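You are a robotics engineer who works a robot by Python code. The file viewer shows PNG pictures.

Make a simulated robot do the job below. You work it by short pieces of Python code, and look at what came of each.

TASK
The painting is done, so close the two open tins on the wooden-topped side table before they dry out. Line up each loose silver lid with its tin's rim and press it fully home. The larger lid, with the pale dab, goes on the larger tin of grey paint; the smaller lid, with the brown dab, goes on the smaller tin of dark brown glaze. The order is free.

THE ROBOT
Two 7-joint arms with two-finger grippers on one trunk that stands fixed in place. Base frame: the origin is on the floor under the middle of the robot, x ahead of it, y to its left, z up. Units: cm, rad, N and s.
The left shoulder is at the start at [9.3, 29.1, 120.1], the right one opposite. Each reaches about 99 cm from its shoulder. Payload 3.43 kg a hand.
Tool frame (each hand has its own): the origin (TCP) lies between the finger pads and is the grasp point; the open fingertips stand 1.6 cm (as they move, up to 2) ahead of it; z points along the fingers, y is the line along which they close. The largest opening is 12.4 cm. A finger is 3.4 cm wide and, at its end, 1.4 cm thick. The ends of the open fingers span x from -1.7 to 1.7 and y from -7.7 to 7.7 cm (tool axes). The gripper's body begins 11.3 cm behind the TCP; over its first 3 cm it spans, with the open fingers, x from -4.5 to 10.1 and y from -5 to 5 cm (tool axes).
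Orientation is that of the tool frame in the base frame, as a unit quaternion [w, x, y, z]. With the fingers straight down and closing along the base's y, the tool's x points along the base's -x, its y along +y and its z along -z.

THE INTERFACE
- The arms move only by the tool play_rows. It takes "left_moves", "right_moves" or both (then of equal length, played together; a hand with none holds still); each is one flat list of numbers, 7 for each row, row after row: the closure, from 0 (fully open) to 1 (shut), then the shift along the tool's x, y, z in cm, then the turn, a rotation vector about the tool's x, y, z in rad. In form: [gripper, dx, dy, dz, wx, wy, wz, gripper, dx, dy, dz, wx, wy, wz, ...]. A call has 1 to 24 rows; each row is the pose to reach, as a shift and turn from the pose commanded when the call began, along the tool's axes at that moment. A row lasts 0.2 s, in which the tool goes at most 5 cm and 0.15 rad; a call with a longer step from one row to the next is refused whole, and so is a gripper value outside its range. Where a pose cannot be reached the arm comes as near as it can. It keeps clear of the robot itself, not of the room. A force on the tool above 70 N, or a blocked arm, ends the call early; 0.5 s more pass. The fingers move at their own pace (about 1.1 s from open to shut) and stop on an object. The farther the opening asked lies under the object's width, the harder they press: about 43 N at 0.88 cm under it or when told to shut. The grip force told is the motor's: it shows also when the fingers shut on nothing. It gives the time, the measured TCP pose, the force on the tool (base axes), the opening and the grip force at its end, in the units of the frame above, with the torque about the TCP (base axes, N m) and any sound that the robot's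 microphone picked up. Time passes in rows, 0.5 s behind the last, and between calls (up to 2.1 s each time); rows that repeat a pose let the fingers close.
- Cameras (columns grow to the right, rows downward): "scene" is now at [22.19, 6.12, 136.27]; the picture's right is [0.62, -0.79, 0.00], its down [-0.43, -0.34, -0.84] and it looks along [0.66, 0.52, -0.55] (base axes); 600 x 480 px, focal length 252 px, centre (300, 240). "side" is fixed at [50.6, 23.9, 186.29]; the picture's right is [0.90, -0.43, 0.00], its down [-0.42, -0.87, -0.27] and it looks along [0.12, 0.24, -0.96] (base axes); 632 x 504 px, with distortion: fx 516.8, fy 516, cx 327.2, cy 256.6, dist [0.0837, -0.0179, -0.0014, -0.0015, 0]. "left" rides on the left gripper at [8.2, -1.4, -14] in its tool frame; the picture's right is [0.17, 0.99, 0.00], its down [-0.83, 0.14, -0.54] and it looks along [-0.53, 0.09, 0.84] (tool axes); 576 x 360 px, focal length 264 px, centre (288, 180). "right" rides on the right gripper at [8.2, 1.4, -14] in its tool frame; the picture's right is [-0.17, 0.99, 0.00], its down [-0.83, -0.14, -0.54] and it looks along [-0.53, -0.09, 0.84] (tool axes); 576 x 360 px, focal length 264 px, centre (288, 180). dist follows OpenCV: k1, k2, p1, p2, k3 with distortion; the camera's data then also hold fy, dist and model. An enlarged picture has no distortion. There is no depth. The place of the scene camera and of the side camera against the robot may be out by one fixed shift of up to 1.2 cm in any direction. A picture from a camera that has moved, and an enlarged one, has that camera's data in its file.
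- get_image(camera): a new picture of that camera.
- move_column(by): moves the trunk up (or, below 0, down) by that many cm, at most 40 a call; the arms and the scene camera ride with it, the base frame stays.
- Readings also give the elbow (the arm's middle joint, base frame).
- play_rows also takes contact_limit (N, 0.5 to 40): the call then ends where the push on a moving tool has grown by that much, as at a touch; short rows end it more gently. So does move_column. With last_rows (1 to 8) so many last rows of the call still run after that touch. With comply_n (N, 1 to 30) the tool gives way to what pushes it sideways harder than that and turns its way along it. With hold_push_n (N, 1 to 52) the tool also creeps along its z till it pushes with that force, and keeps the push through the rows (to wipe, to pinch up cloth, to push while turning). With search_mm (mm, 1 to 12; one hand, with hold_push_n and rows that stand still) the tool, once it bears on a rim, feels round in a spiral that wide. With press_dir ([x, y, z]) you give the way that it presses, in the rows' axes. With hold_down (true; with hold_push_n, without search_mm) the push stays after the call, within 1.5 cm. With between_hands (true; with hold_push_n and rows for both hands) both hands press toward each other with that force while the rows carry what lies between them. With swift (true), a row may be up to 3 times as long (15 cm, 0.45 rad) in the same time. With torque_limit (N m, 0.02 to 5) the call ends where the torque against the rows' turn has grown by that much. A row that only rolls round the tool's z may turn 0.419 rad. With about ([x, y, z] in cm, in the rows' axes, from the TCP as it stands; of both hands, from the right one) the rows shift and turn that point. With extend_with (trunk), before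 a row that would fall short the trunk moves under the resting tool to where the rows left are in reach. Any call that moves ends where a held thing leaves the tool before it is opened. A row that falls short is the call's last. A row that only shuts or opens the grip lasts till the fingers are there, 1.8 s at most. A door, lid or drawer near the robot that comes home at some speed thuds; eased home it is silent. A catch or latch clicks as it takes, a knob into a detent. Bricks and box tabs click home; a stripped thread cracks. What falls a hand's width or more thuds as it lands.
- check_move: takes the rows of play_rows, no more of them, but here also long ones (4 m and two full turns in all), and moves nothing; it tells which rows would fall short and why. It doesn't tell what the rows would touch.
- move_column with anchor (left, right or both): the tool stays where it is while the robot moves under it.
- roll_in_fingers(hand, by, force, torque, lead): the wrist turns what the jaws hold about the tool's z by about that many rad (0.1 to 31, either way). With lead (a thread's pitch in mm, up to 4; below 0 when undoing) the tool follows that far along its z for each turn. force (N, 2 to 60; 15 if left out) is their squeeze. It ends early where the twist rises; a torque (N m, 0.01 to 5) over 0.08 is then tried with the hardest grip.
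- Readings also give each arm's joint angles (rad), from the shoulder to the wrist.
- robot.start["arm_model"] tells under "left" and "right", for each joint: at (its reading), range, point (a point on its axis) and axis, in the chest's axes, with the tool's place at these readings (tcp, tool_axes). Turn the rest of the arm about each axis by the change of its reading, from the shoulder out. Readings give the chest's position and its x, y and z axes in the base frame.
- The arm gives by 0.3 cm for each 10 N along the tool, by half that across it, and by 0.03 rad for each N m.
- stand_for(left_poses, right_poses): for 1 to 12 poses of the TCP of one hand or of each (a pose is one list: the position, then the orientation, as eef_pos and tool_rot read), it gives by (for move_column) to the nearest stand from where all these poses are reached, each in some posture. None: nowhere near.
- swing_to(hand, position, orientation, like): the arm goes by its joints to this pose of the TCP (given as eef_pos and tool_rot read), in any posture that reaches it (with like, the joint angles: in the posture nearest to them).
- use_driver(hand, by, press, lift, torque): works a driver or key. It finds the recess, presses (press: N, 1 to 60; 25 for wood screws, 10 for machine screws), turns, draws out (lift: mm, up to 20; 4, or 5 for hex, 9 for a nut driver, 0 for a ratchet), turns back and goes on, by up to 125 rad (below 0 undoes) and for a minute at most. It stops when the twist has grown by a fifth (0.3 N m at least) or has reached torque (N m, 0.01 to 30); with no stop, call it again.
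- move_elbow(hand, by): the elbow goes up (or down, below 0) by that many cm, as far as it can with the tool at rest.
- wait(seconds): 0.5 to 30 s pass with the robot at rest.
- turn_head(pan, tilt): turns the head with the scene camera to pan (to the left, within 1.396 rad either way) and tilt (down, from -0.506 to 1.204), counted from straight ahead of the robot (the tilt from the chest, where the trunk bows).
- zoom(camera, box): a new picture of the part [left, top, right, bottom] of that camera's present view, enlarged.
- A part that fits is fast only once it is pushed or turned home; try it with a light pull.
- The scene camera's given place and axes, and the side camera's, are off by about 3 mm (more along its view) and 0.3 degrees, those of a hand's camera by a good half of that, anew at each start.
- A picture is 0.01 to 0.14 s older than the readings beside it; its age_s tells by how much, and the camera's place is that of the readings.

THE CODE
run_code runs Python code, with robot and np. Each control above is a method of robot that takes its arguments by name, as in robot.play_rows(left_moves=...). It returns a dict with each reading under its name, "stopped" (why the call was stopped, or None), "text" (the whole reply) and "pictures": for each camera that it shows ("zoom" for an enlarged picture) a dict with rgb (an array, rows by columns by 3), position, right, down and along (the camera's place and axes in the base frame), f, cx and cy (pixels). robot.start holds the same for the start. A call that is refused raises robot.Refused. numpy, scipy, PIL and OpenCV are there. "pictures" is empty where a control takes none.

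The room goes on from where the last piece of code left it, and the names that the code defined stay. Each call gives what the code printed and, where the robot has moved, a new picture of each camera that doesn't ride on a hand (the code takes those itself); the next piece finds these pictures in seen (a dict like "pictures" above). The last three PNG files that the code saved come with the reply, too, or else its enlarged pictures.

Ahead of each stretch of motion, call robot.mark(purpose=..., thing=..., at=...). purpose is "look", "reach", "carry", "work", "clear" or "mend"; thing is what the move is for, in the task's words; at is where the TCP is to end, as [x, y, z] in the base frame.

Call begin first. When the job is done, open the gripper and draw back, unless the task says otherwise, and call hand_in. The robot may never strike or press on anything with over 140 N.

Request:
begin()

```text
The code runs in /workdir/runs/start0.
clock: 0.0
left_eef_pos: [42.59, 60.04, 107.43]
left_tool_rot: [0.0, 0.0, 1.0, 0.0]
left_contact_force: [-0.3, 0.8, -0.5]
left_moment: [0.02, -0.02, -0.02]
left_finger_gap: 12.39
left_grasp_force: 0.1
left_joint angles: [0.497, 2.11, 0.143, 1.841, -1.459, 0.529, 1.936]
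left_elbow: [14.27, 61.84, 139.83]
right_eef_pos: [43.31, 0.65, 117.05]
right_tool_rot: [0.002, 0.001, 1.0, 0.0]
right_contact_force: [1.0, -0.5, 0.5]
right_moment: [-0.04, 0.01, 0.03]
right_finger_gap: 12.41
right_grasp_force: 0.0
right_joint angles: [2.929, 0.051, -1.59, 1.714, -1.459, 0.768, -3.011]
right_elbow: [36.48, -27.65, 147.46]
trunk travel left (down, up): [-35.4, 23.6]
chest position: [7.58, -0.07, 121.09]
chest axes: [[0.8372, 0.0003, -0.5469], [-0.0004, 1.0, 0.0], [0.5469, 0.0002, 0.8372]]
head pan, tilt: [0.663, 0.578]
at 0 s; pictures: scene, side
```

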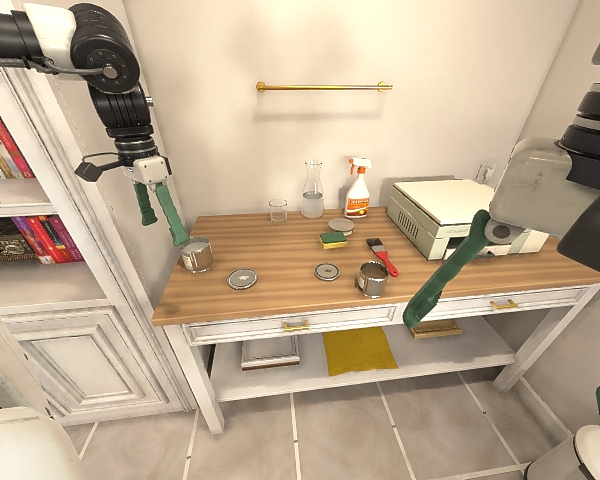

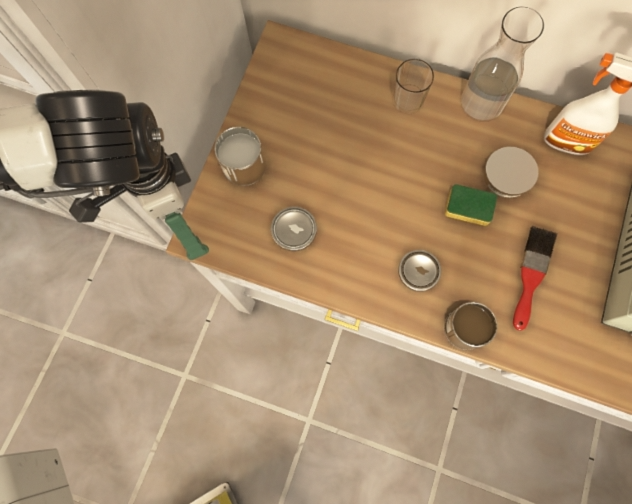

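```python
from PIL import Image
import json
print(robot.start.keys())
for k,v in robot.start['pictures'].items():
    print(k, {a:(b if a!='rgb' else b.shape) for a,b in v.items()})
print(robot.start['arm_model'])
Z={}
def zoom(cam,box,name):
    r=robot.zoom(camera=cam,box=box)
    p=r['pictures']['zoom']; Z[name]=p
    Image.fromarray(p['rgb']).save(name+'.png')
    print(name,{a:(b if a!='rgb' else b.shape) for a,b in p.items()})
    return p
zoom('side',[200,110,330,260],'sA')
zoom('side',[385,235,515,365],'sB')
zoom('scene',[170,220,270,300],'cA')
```

```text
dict_keys(['stopped', 'text', 'clock', 'left_eef_pos', 'left_tool_rot', 'left_contact_force', 'left_moment', 'left_finger_gap', 'left_grasp_force', 'left_joint angles', 'left_elbow', 'right_eef_pos', 'right_tool_rot', 'right_contact_force', 'right_moment', 'right_finger_gap', 'right_grasp_force', 'right_joint angles', 'right_elbow', 'trunk travel left (down, up)', 'chest position', 'chest axes', 'head pan, tilt', 'pictures', 'arm_model'])
scene {'position': array([ 22.19,   6.12, 136.27]), 'right': array([ 0.6162, -0.7876,  0.    ]), 'down': array([-0.4298, -0.3362, -0.838 ]), 'along': array([ 0.66  ,  0.5164, -0.5457]), 'f': 252.3, 'cx': 300.0, 'cy': 240.0, 'age_s': 0.044, 'rgb': (480, 600, 3)}
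right {'position': array([ 35.11,   1.91, 130.9 ]), 'right': array([0.1668, 0.986 , 0.0018]), 'down': array([ 0.8288, -0.1412,  0.5415]), 'along': array([ 0.5341, -0.0889, -0.8408]), 'f': 263.8, 'cx': 288.0, 'cy': 180.0, 'age_s': 0.03, 'rgb': (360, 576, 3)}
left {'position': array([ 34.33,  58.56, 121.44]), 'right': array([-1.664e-01,  9.861e-01, -6.000e-04]), 'down': array([0.8307, 0.1405, 0.5387]), 'along': array([ 0.5312,  0.0891, -0.8425]), 'f': 263.8, 'cx': 288.0, 'cy': 180.0, 'age_s': 0.049, 'rgb': (360, 576, 3)}
side {'position': array([ 50.6 ,  23.9 , 186.29]), 'right': array([ 0.9018, -0.4321,  0.    ]), 'down': array([-0.4165, -0.8692, -0.2666]), 'along': array([ 0.1152,  0.2404, -0.9638]), 'f': 516.8, 'cx': 327.2, 'cy': 256.6, 'fy': 516.0, 'dist': array([ 0.0837, -0.0179, -0.0014, -0.0015,  0.    ]), 'model': 'radial', 'age_s': 0.019, 'rgb': (504, 632, 3)}
{'left': {'at': [0.49672, 2.11028, 0.14382, 1.84132, -1.45857, 0.52866, 1.93487], 'range': [[-1.15192, 2.96706], [-0.40143, 2.56563], [-2.56563, 2.56563], [0.03491, 2.51327], [-1.46608, 1.46608], [-2.00713, 2.00713], [-3.00197, 3.00197]], 'point': [[2.0, 21.61, 0.0], [2.0, 29.1, 0.0], [-0.83, 39.0, 5.21], [-4.81, 61.88, 19.24], [18.42, 56.21, 33.17], [23.42, 60.0, 28.16], [26.42, 60.0, 23.55]], 'axis': [[0.0, -1.0, 0.0], [0.8792, 0.0, 0.4765], [0.2448, -0.858, -0.4516], [0.5307, 0.5083, -0.6782], [0.019, -0.8071, -0.5901], [-0.7826, 0.3553, -0.5111], [-0.5469, -0.0001, 0.8372]], 'slides': [False, False, False, False, False, False, False], 'tcp': [36.82, 60.0, 7.65], 'tool_axes': [[-0.8372, -0.0008, -0.5469], [-0.0007, 1.0, -0.0004], [0.5469, 0.0001, -0.8372]]}, 'right': {'at': [2.92831, 0.05096, -1.59052, 1.71426, -1.45997, 0.76864, -3.00999], 'range': [[-1.15192, 2.96706], [-0.40143, 2.56563], [-2.56563, 2.56563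], [0.03491, 2.51327], [-1.46608, 1.46608], [-2.00713, 2.00713], [-3.00197, 3.00197]], 'point': [[2.0, -21.6, 0.0], [2.0, -29.1, 0.0], [4.44, -29.69, 11.27], [10.23, -27.85, 37.71], [10.9, -0.19, 38.24], [18.69, 0.54, 36.46], [21.71, 0.55, 31.86]], 'axis': [[0.0, -1.0, 0.0], [0.9774, 0.0, -0.2116], [0.2113, -0.051, 0.9761], [-0.977, 0.0196, 0.2125], [0.2134, 0.0922, 0.9726], [-0.1086, 0.9916, -0.0702], [0.5496, 0.001, -0.8355]], 'slides': [False, False, False, False, False, False, False], 'tcp': [32.16, 0.57, 15.99], 'tool_axes': [[-0.8355, 0.0019, -0.5496], [0.001, 1.0, 0.0019], [0.5496, 0.001, -0.8355]]}}
sA {'position': array([ 50.6 ,  23.9 , 186.29]), 'right': array([ 0.9018, -0.4321,  0.    ]), 'down': array([-0.4165, -0.8692, -0.2666]), 'along': array([ 0.1152,  0.2404, -0.9638]), 'f': 1748.4, 'cx': 525.0, 'cy': 492.7, 'age_s': 0.019, 'rgb': (504, 632, 3)}
sB {'position': array([ 50.6 ,  23.9 , 186.29]), 'right': array([ 0.9018, -0.4321,  0.    ]), 'down': array([-0.4165, -0.8692, -0.2666]), 'along': array([ 0.1152,  0.2404, -0.9638]), 'f': 2007.0, 'cx': -157.4, 'cy': 83.9, 'age_s': 0.019, 'rgb': (504, 632, 3)}
cA {'position': array([ 22.19,   6.12, 136.27]), 'right': array([ 0.6162, -0.7876,  0.    ]), 'down': array([-0.4298, -0.3362, -0.838 ]), 'along': array([ 0.66  ,  0.5164, -0.5457]), 'f': 1514.0, 'cx': 780.0, 'cy': 120.0, 'age_s': 0.044, 'rgb': (480, 600, 3)}
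at 0 s; pictures: sA.png, sB.png, cA.png
```

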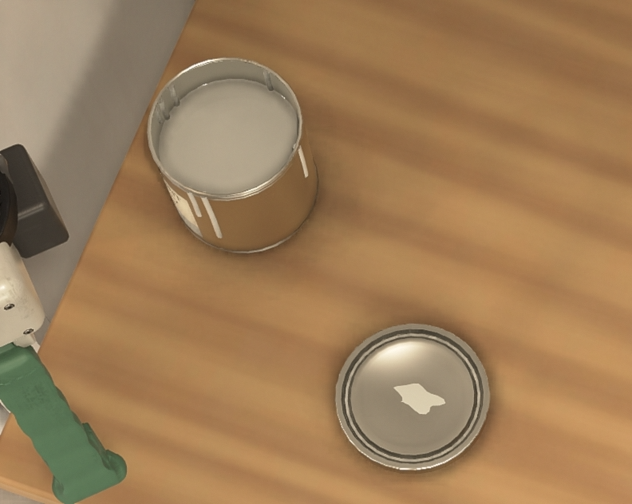

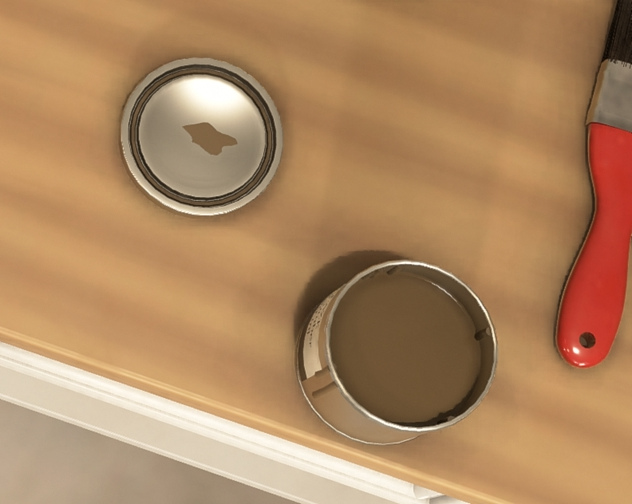

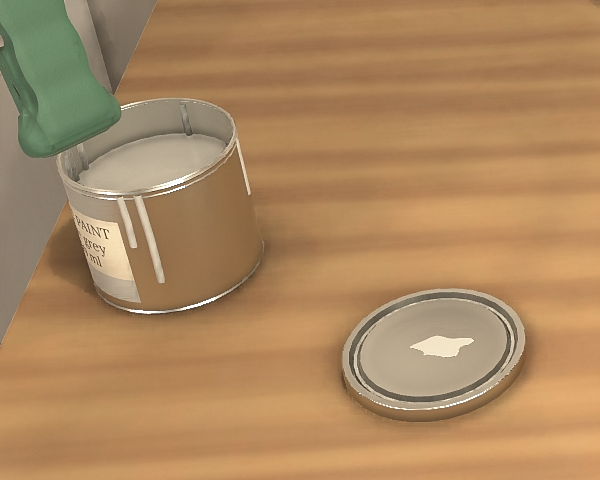

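```python
zoom('scene',[305,235,405,315],'cB')
for c in ['left','right']:
    p=robot.get_image(camera=c)['pictures'][c]; Z[c+'0']=p
    Image.fromarray(p['rgb']).resize((1152,720)).save(c+'0.png')
```

```text
cB {'position': array([ 22.19,   6.12, 136.27]), 'right': array([ 0.6162, -0.7876,  0.    ]), 'down': array([-0.4298, -0.3362, -0.838 ]), 'along': array([ 0.66  ,  0.5164, -0.5457]), 'f': 1514.0, 'cx': -30.0, 'cy': 30.0, 'age_s': 0.044, 'rgb': (480, 600, 3)}
at 0 s; pictures: cB.png, left0.png, right0.png
```

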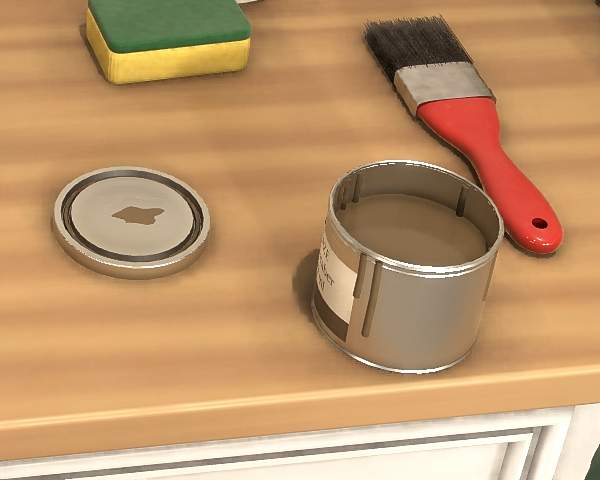

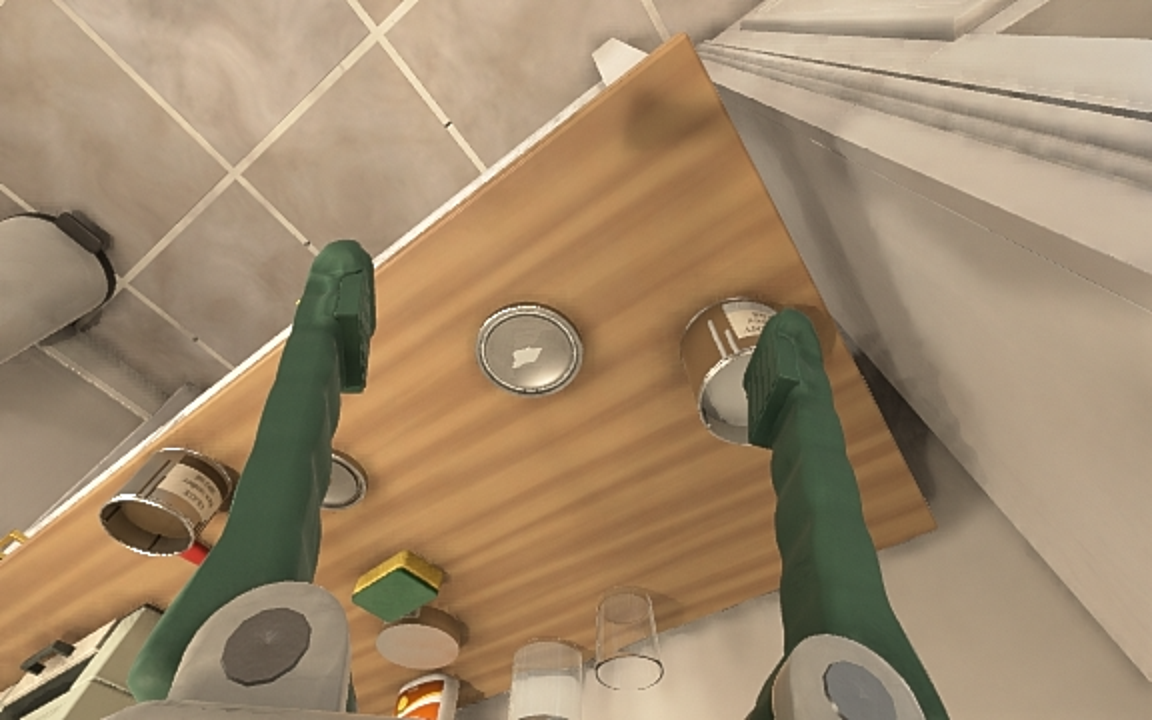

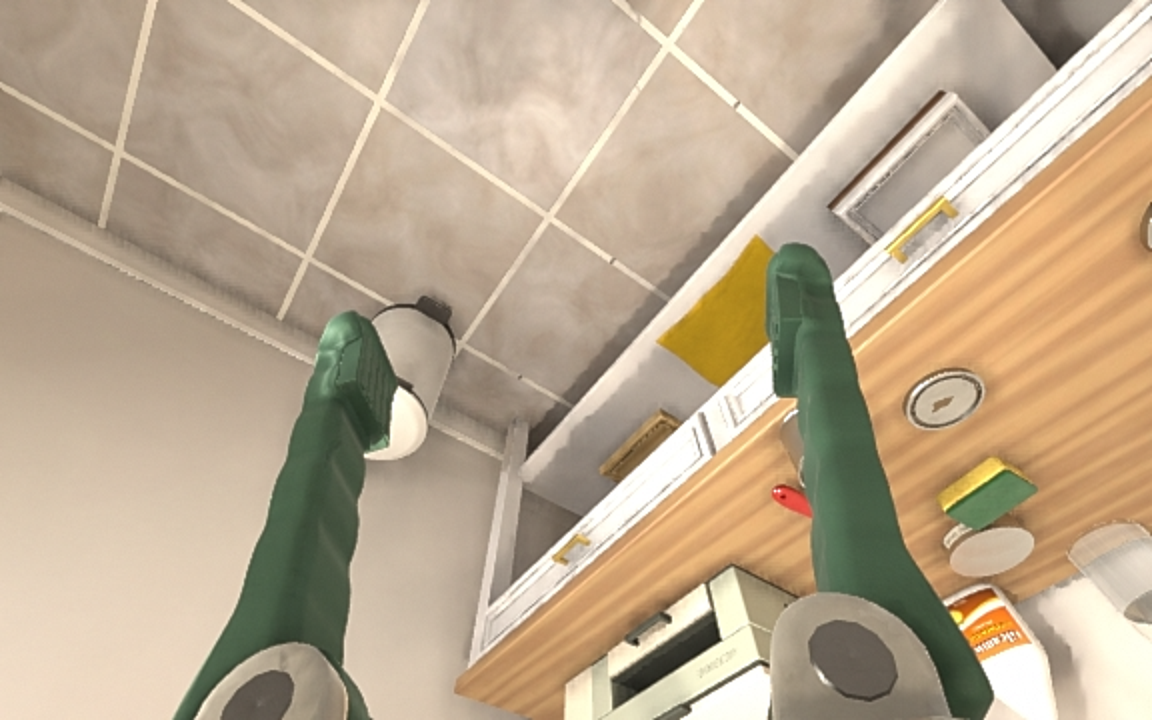

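```python
import cv2
from scipy.optimize import least_squares
from scipy.spatial.transform import Rotation as Rot
def ray(p,u,v):
    d=p['along']+p['right']*(u-p['cx'])/p['f']+p['down']*(v-p['cy'])/p.get('fy',p['f'])
    return np.array(p['position']),d/np.linalg.norm(d)
def proj(p,X):
    X=np.atleast_2d(X)-p['position']
    z=X@p['along']
    return np.c_[p['cx']+p['f']*(X@p['right'])/z,p['cy']+p['f']*(X@p['down'])/z]
def tri(obs):
    A=np.zeros((3,3));b=np.zeros(3)
    for p,u,v in obs:
        o,d=ray(p,u,v);M=np.eye(3)-np.outer(d,d);A+=M;b+=M@o
    X=np.linalg.solve(A,b)
    res=[np.linalg.norm(np.cross(X-ray(p,u,v)[0],ray(p,u,v)[1])) for p,u,v in obs]
    return X.round(2),np.round(res,2)
def onz(p,u,v,z):
    o,d=ray(p,u,v);return o+d*(z-o[2])/d[2]
print('lidA',tri([(Z['sA'],413,396),(Z['cA'],434,349),(Z['left0'],529/2,350/2)]))
print('lidA',tri([(Z['cA'],434,349),(Z['left0'],529/2,350/2)]))
print('lidA',tri([(Z['sA'],413,396),(Z['left0'],529/2,350/2)]))
print('lidB',tri([(Z['sB'],202,136),(Z['cB'],132,216),(Z['right0'],945/2,400/2)]))
print('tinA',tri([(Z['sA'],225,128),(Z['cA'],147,148)]))
print('tinB',tri([(Z['sB'],412,346),(Z['cB'],416,217),(Z['left0'],148/2,523/2)]))
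zoom('left',[225,145,305,205],'lA')
zoom('left',[330,140,430,230],'lTA')
zoom('left',[40,215,130,285],'lTB')
```

```text
lidA (array([59.31, 58.68, 81.46]), array([0.22, 0.11, 0.21]))
lidA (array([59.04, 58.49, 81.71]), array([0., 0.]))
lidA (array([59.39, 58.66, 81.38]), array([0.21, 0.21]))
lidB (array([79.55, 39.11, 81.  ]), array([0.11, 0.29, 0.36]))
tinA (array([55.65, 77.21, 88.71]), array([0.05, 0.05]))
tinB (array([81.95, 24.38, 86.9 ]), array([0.17, 0.21, 0.29]))
lA {'position': array([ 34.33,  58.56, 121.44]), 'right': array([-1.664e-01,  9.861e-01, -6.000e-04]), 'down': array([0.8307, 0.1405, 0.5387]), 'along': array([ 0.5312,  0.0891, -0.8425]), 'f': 1582.7, 'cx': 426.0, 'cy': 210.0, 'age_s': 0.049, 'rgb': (360, 576, 3)}
lTA {'position': array([ 34.33,  58.56, 121.44]), 'right': array([-1.664e-01,  9.861e-01, -6.000e-04]), 'down': array([0.8307, 0.1405, 0.5387]), 'along': array([ 0.5312,  0.0891, -0.8425]), 'f': 1055.1, 'cx': -80.0, 'cy': 160.0, 'age_s': 0.049, 'rgb': (360, 576, 3)}
lTB {'position': array([ 34.33,  58.56, 121.44]), 'right': array([-1.664e-01,  9.861e-01, -6.000e-04]), 'down': array([0.8307, 0.1405, 0.5387]), 'along': array([ 0.5312,  0.0891, -0.8425]), 'f': 1356.6, 'cx': 1332.0, 'cy': -180.0, 'age_s': 0.049, 'rgb': (360, 576, 3)}
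at 0 s; pictures: lA.png, lTA.png, lTB.png
```

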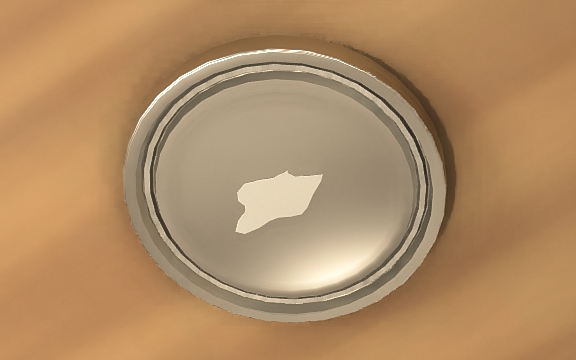

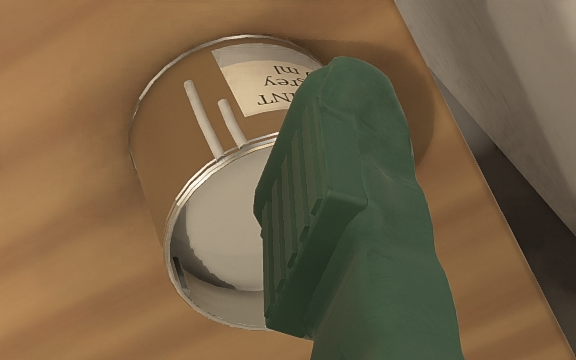

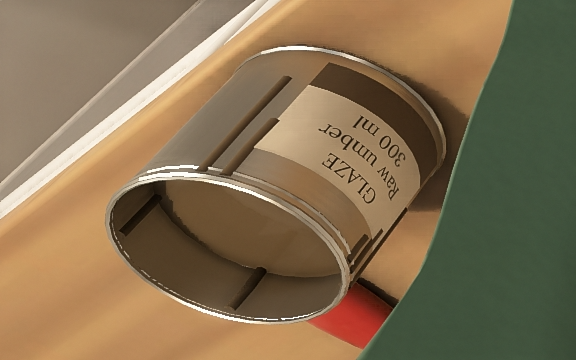

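```python
def zoomat(cam,X,name,mag=6,up=2):
    p=robot.get_image(camera=cam)['pictures'][cam]
    h,w=p['rgb'].shape[:2]
    Xc=np.array(X)-p['position']; z=Xc@p['along']; x=Xc@p['right']/z; y=Xc@p['down']/z
    if 'dist' in p:
        k1,k2,p1,p2,k3=p['dist']; r2=x*x+y*y; s=1+k1*r2+k2*r2*r2
        x,y=x*s+2*p1*x*y+p2*(r2+2*x*x),y*s+p1*(r2+2*y*y)+2*p2*x*y
    u=p['cx']+p['f']*x; v=p['cy']+p.get('fy',p['f'])*y
    bw,bh=w/mag,h/mag
    l=min(max(u-bw/2,0),w-bw); t=min(max(v-bh/2,0),h-bh)
    r=robot.zoom(camera=cam,box=[int(round(l)),int(round(t)),int(round(l+bw)),int(round(t+bh))])
    q=r['pictures']['zoom']; Z[name]=q
    im=Image.fromarray(q['rgb']); im.resize((im.width*up,im.height*up),Image.BICUBIC).save(name+'.png')
    return q
zoomat('scene',[59.1,58.5,81.3],'cLA',mag=12)
zoomat('scene',[79.5,39.1,81],'cLB',mag=12)
zoomat('right',[79.5,39.1,81],'rLB',mag=8)
```

```text
at 0 s; pictures: cLA.png, cLB.png, rLB.png
```

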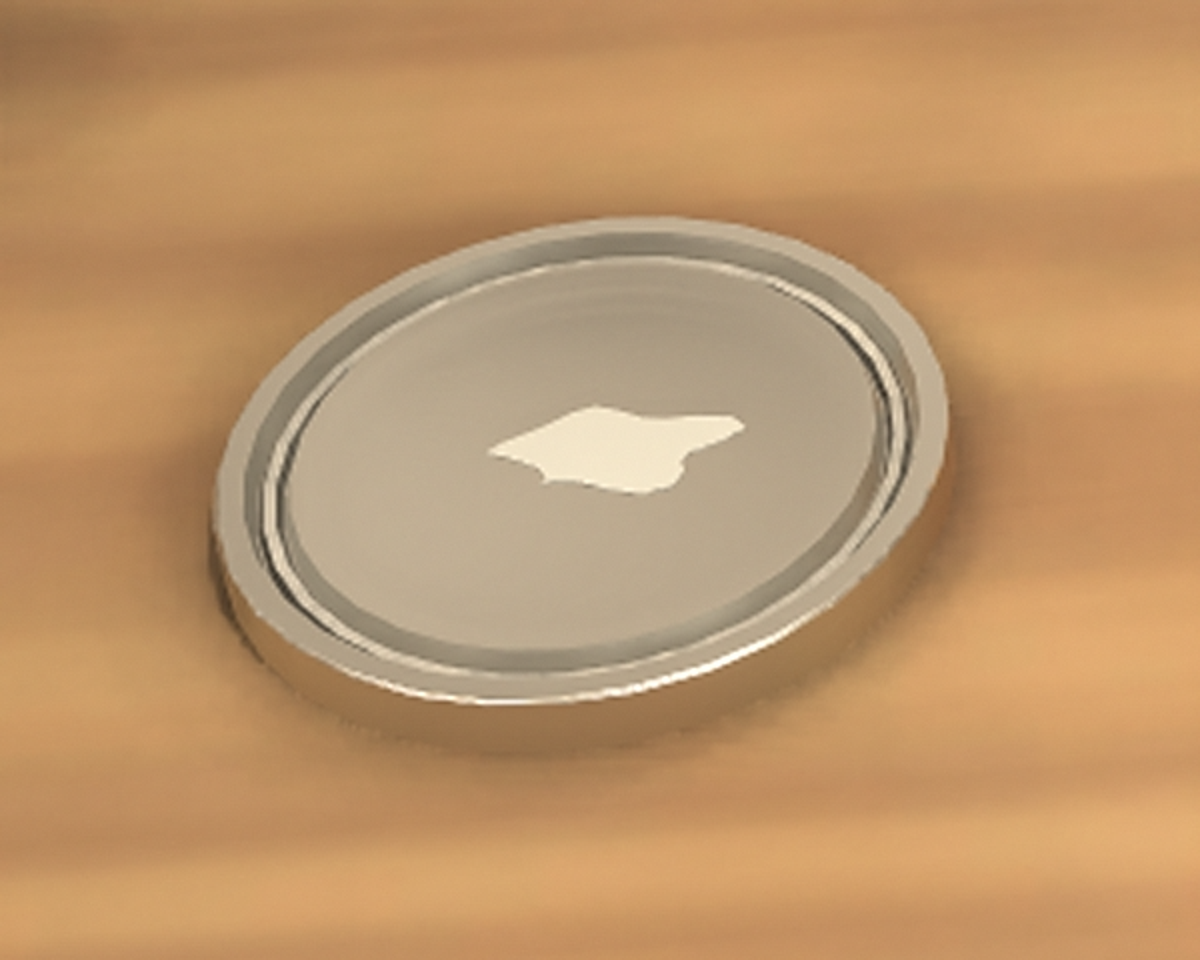

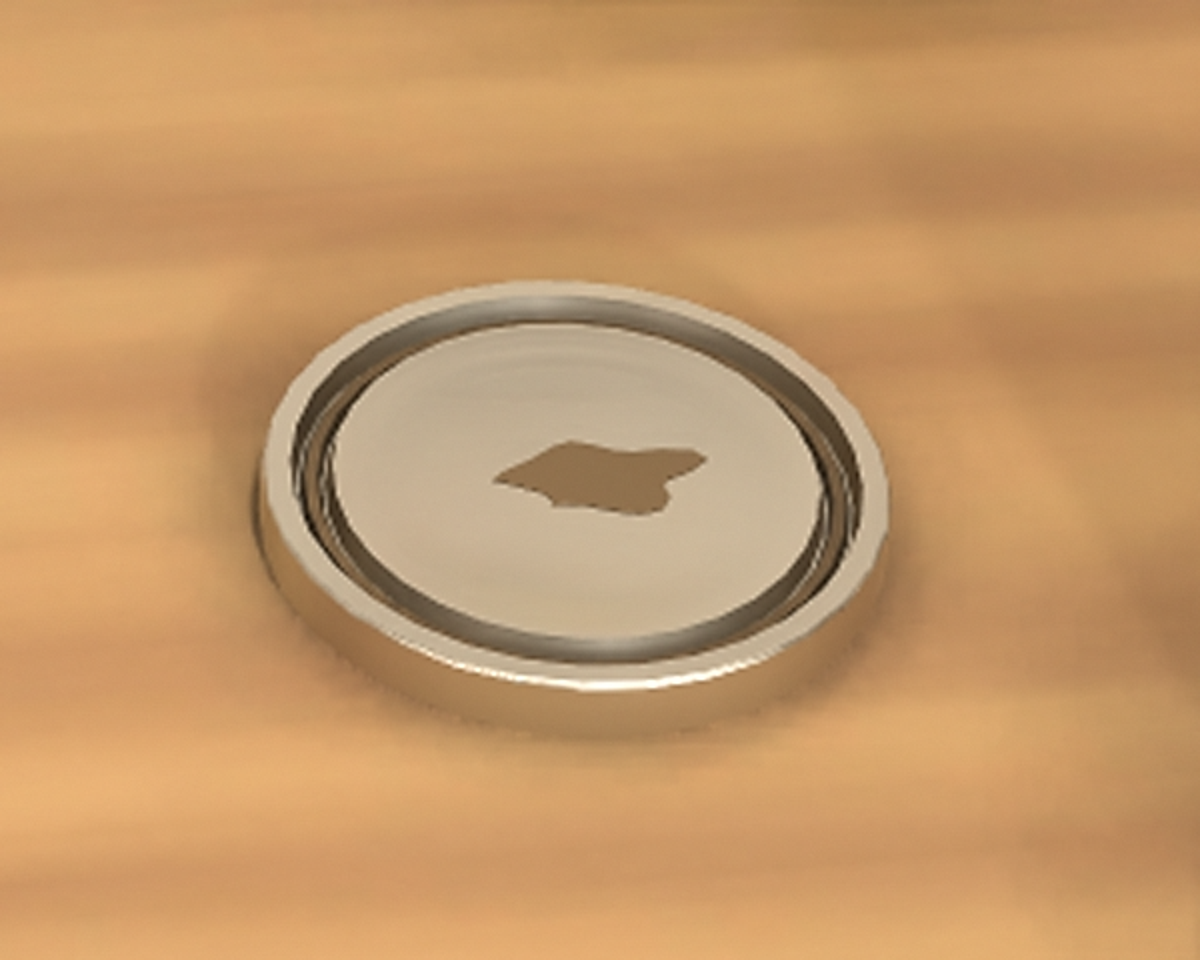

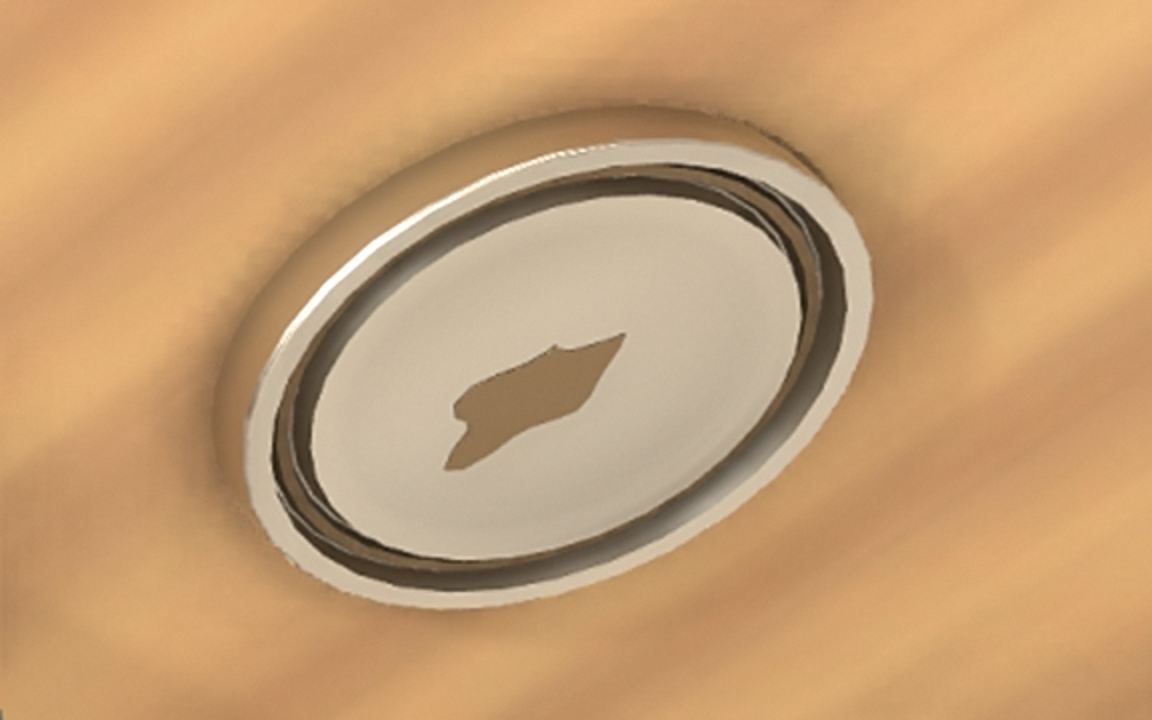

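```python
zoomat('side',[55.65,77.2,86],'sTA',mag=7)
zoomat('scene',[55.65,77.2,85],'cTA',mag=10)
zoomat('side',[59.3,58.6,81.3],'sLA',mag=9)
```

```text
at 0 s; pictures: sTA.png, cTA.png, sLA.png
```

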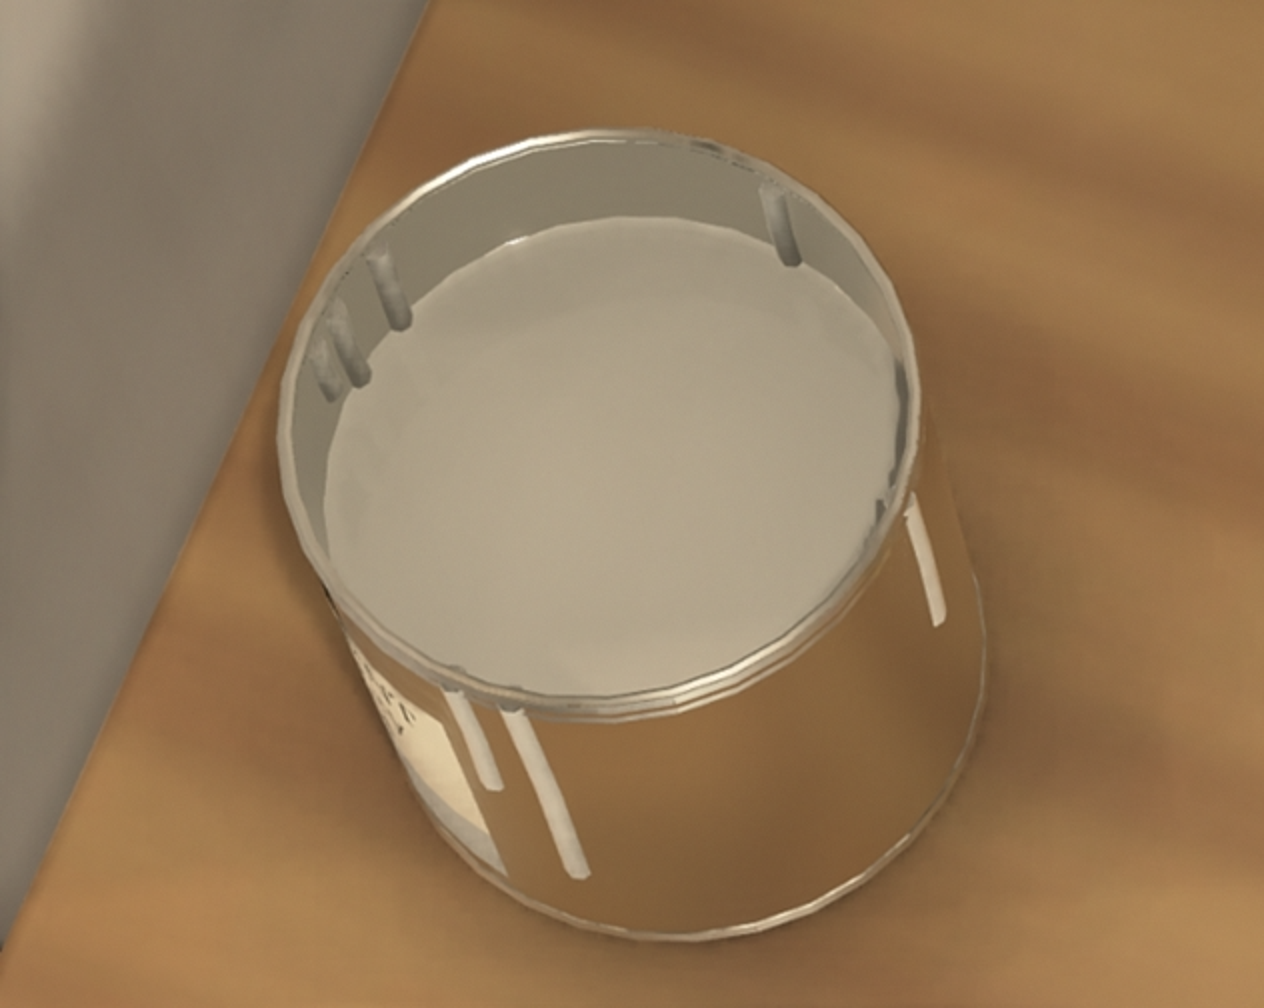

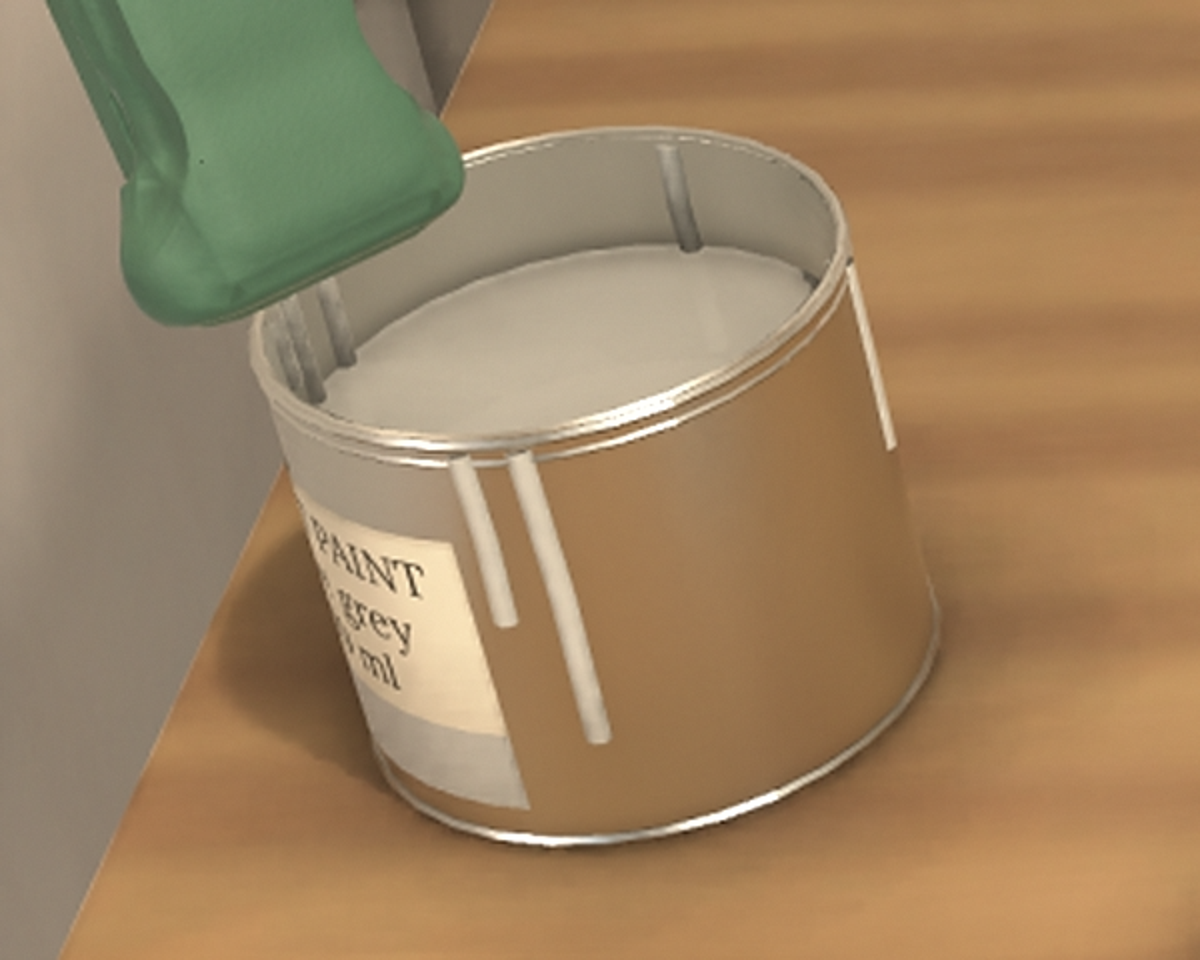

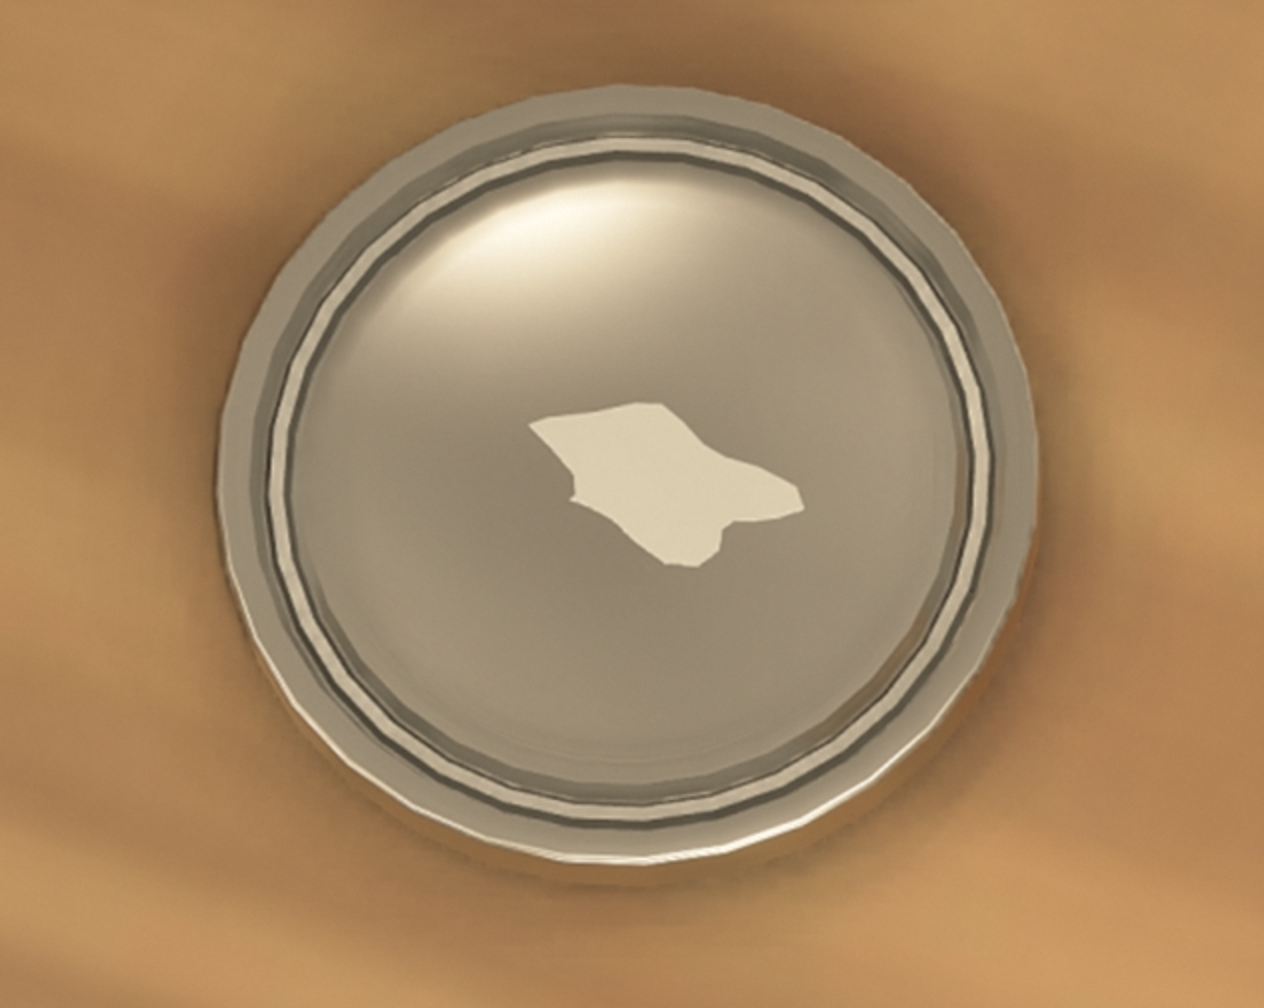

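```python
zoomat('side',[81.95,24.4,85],'sTB',mag=8)
zoomat('scene',[81.95,24.4,84],'cTB',mag=10)
zoomat('side',[79.55,39.1,81.3],'sLB',mag=9)
```

```text
at 0 s; pictures: sTB.png, cTB.png, sLB.png
```

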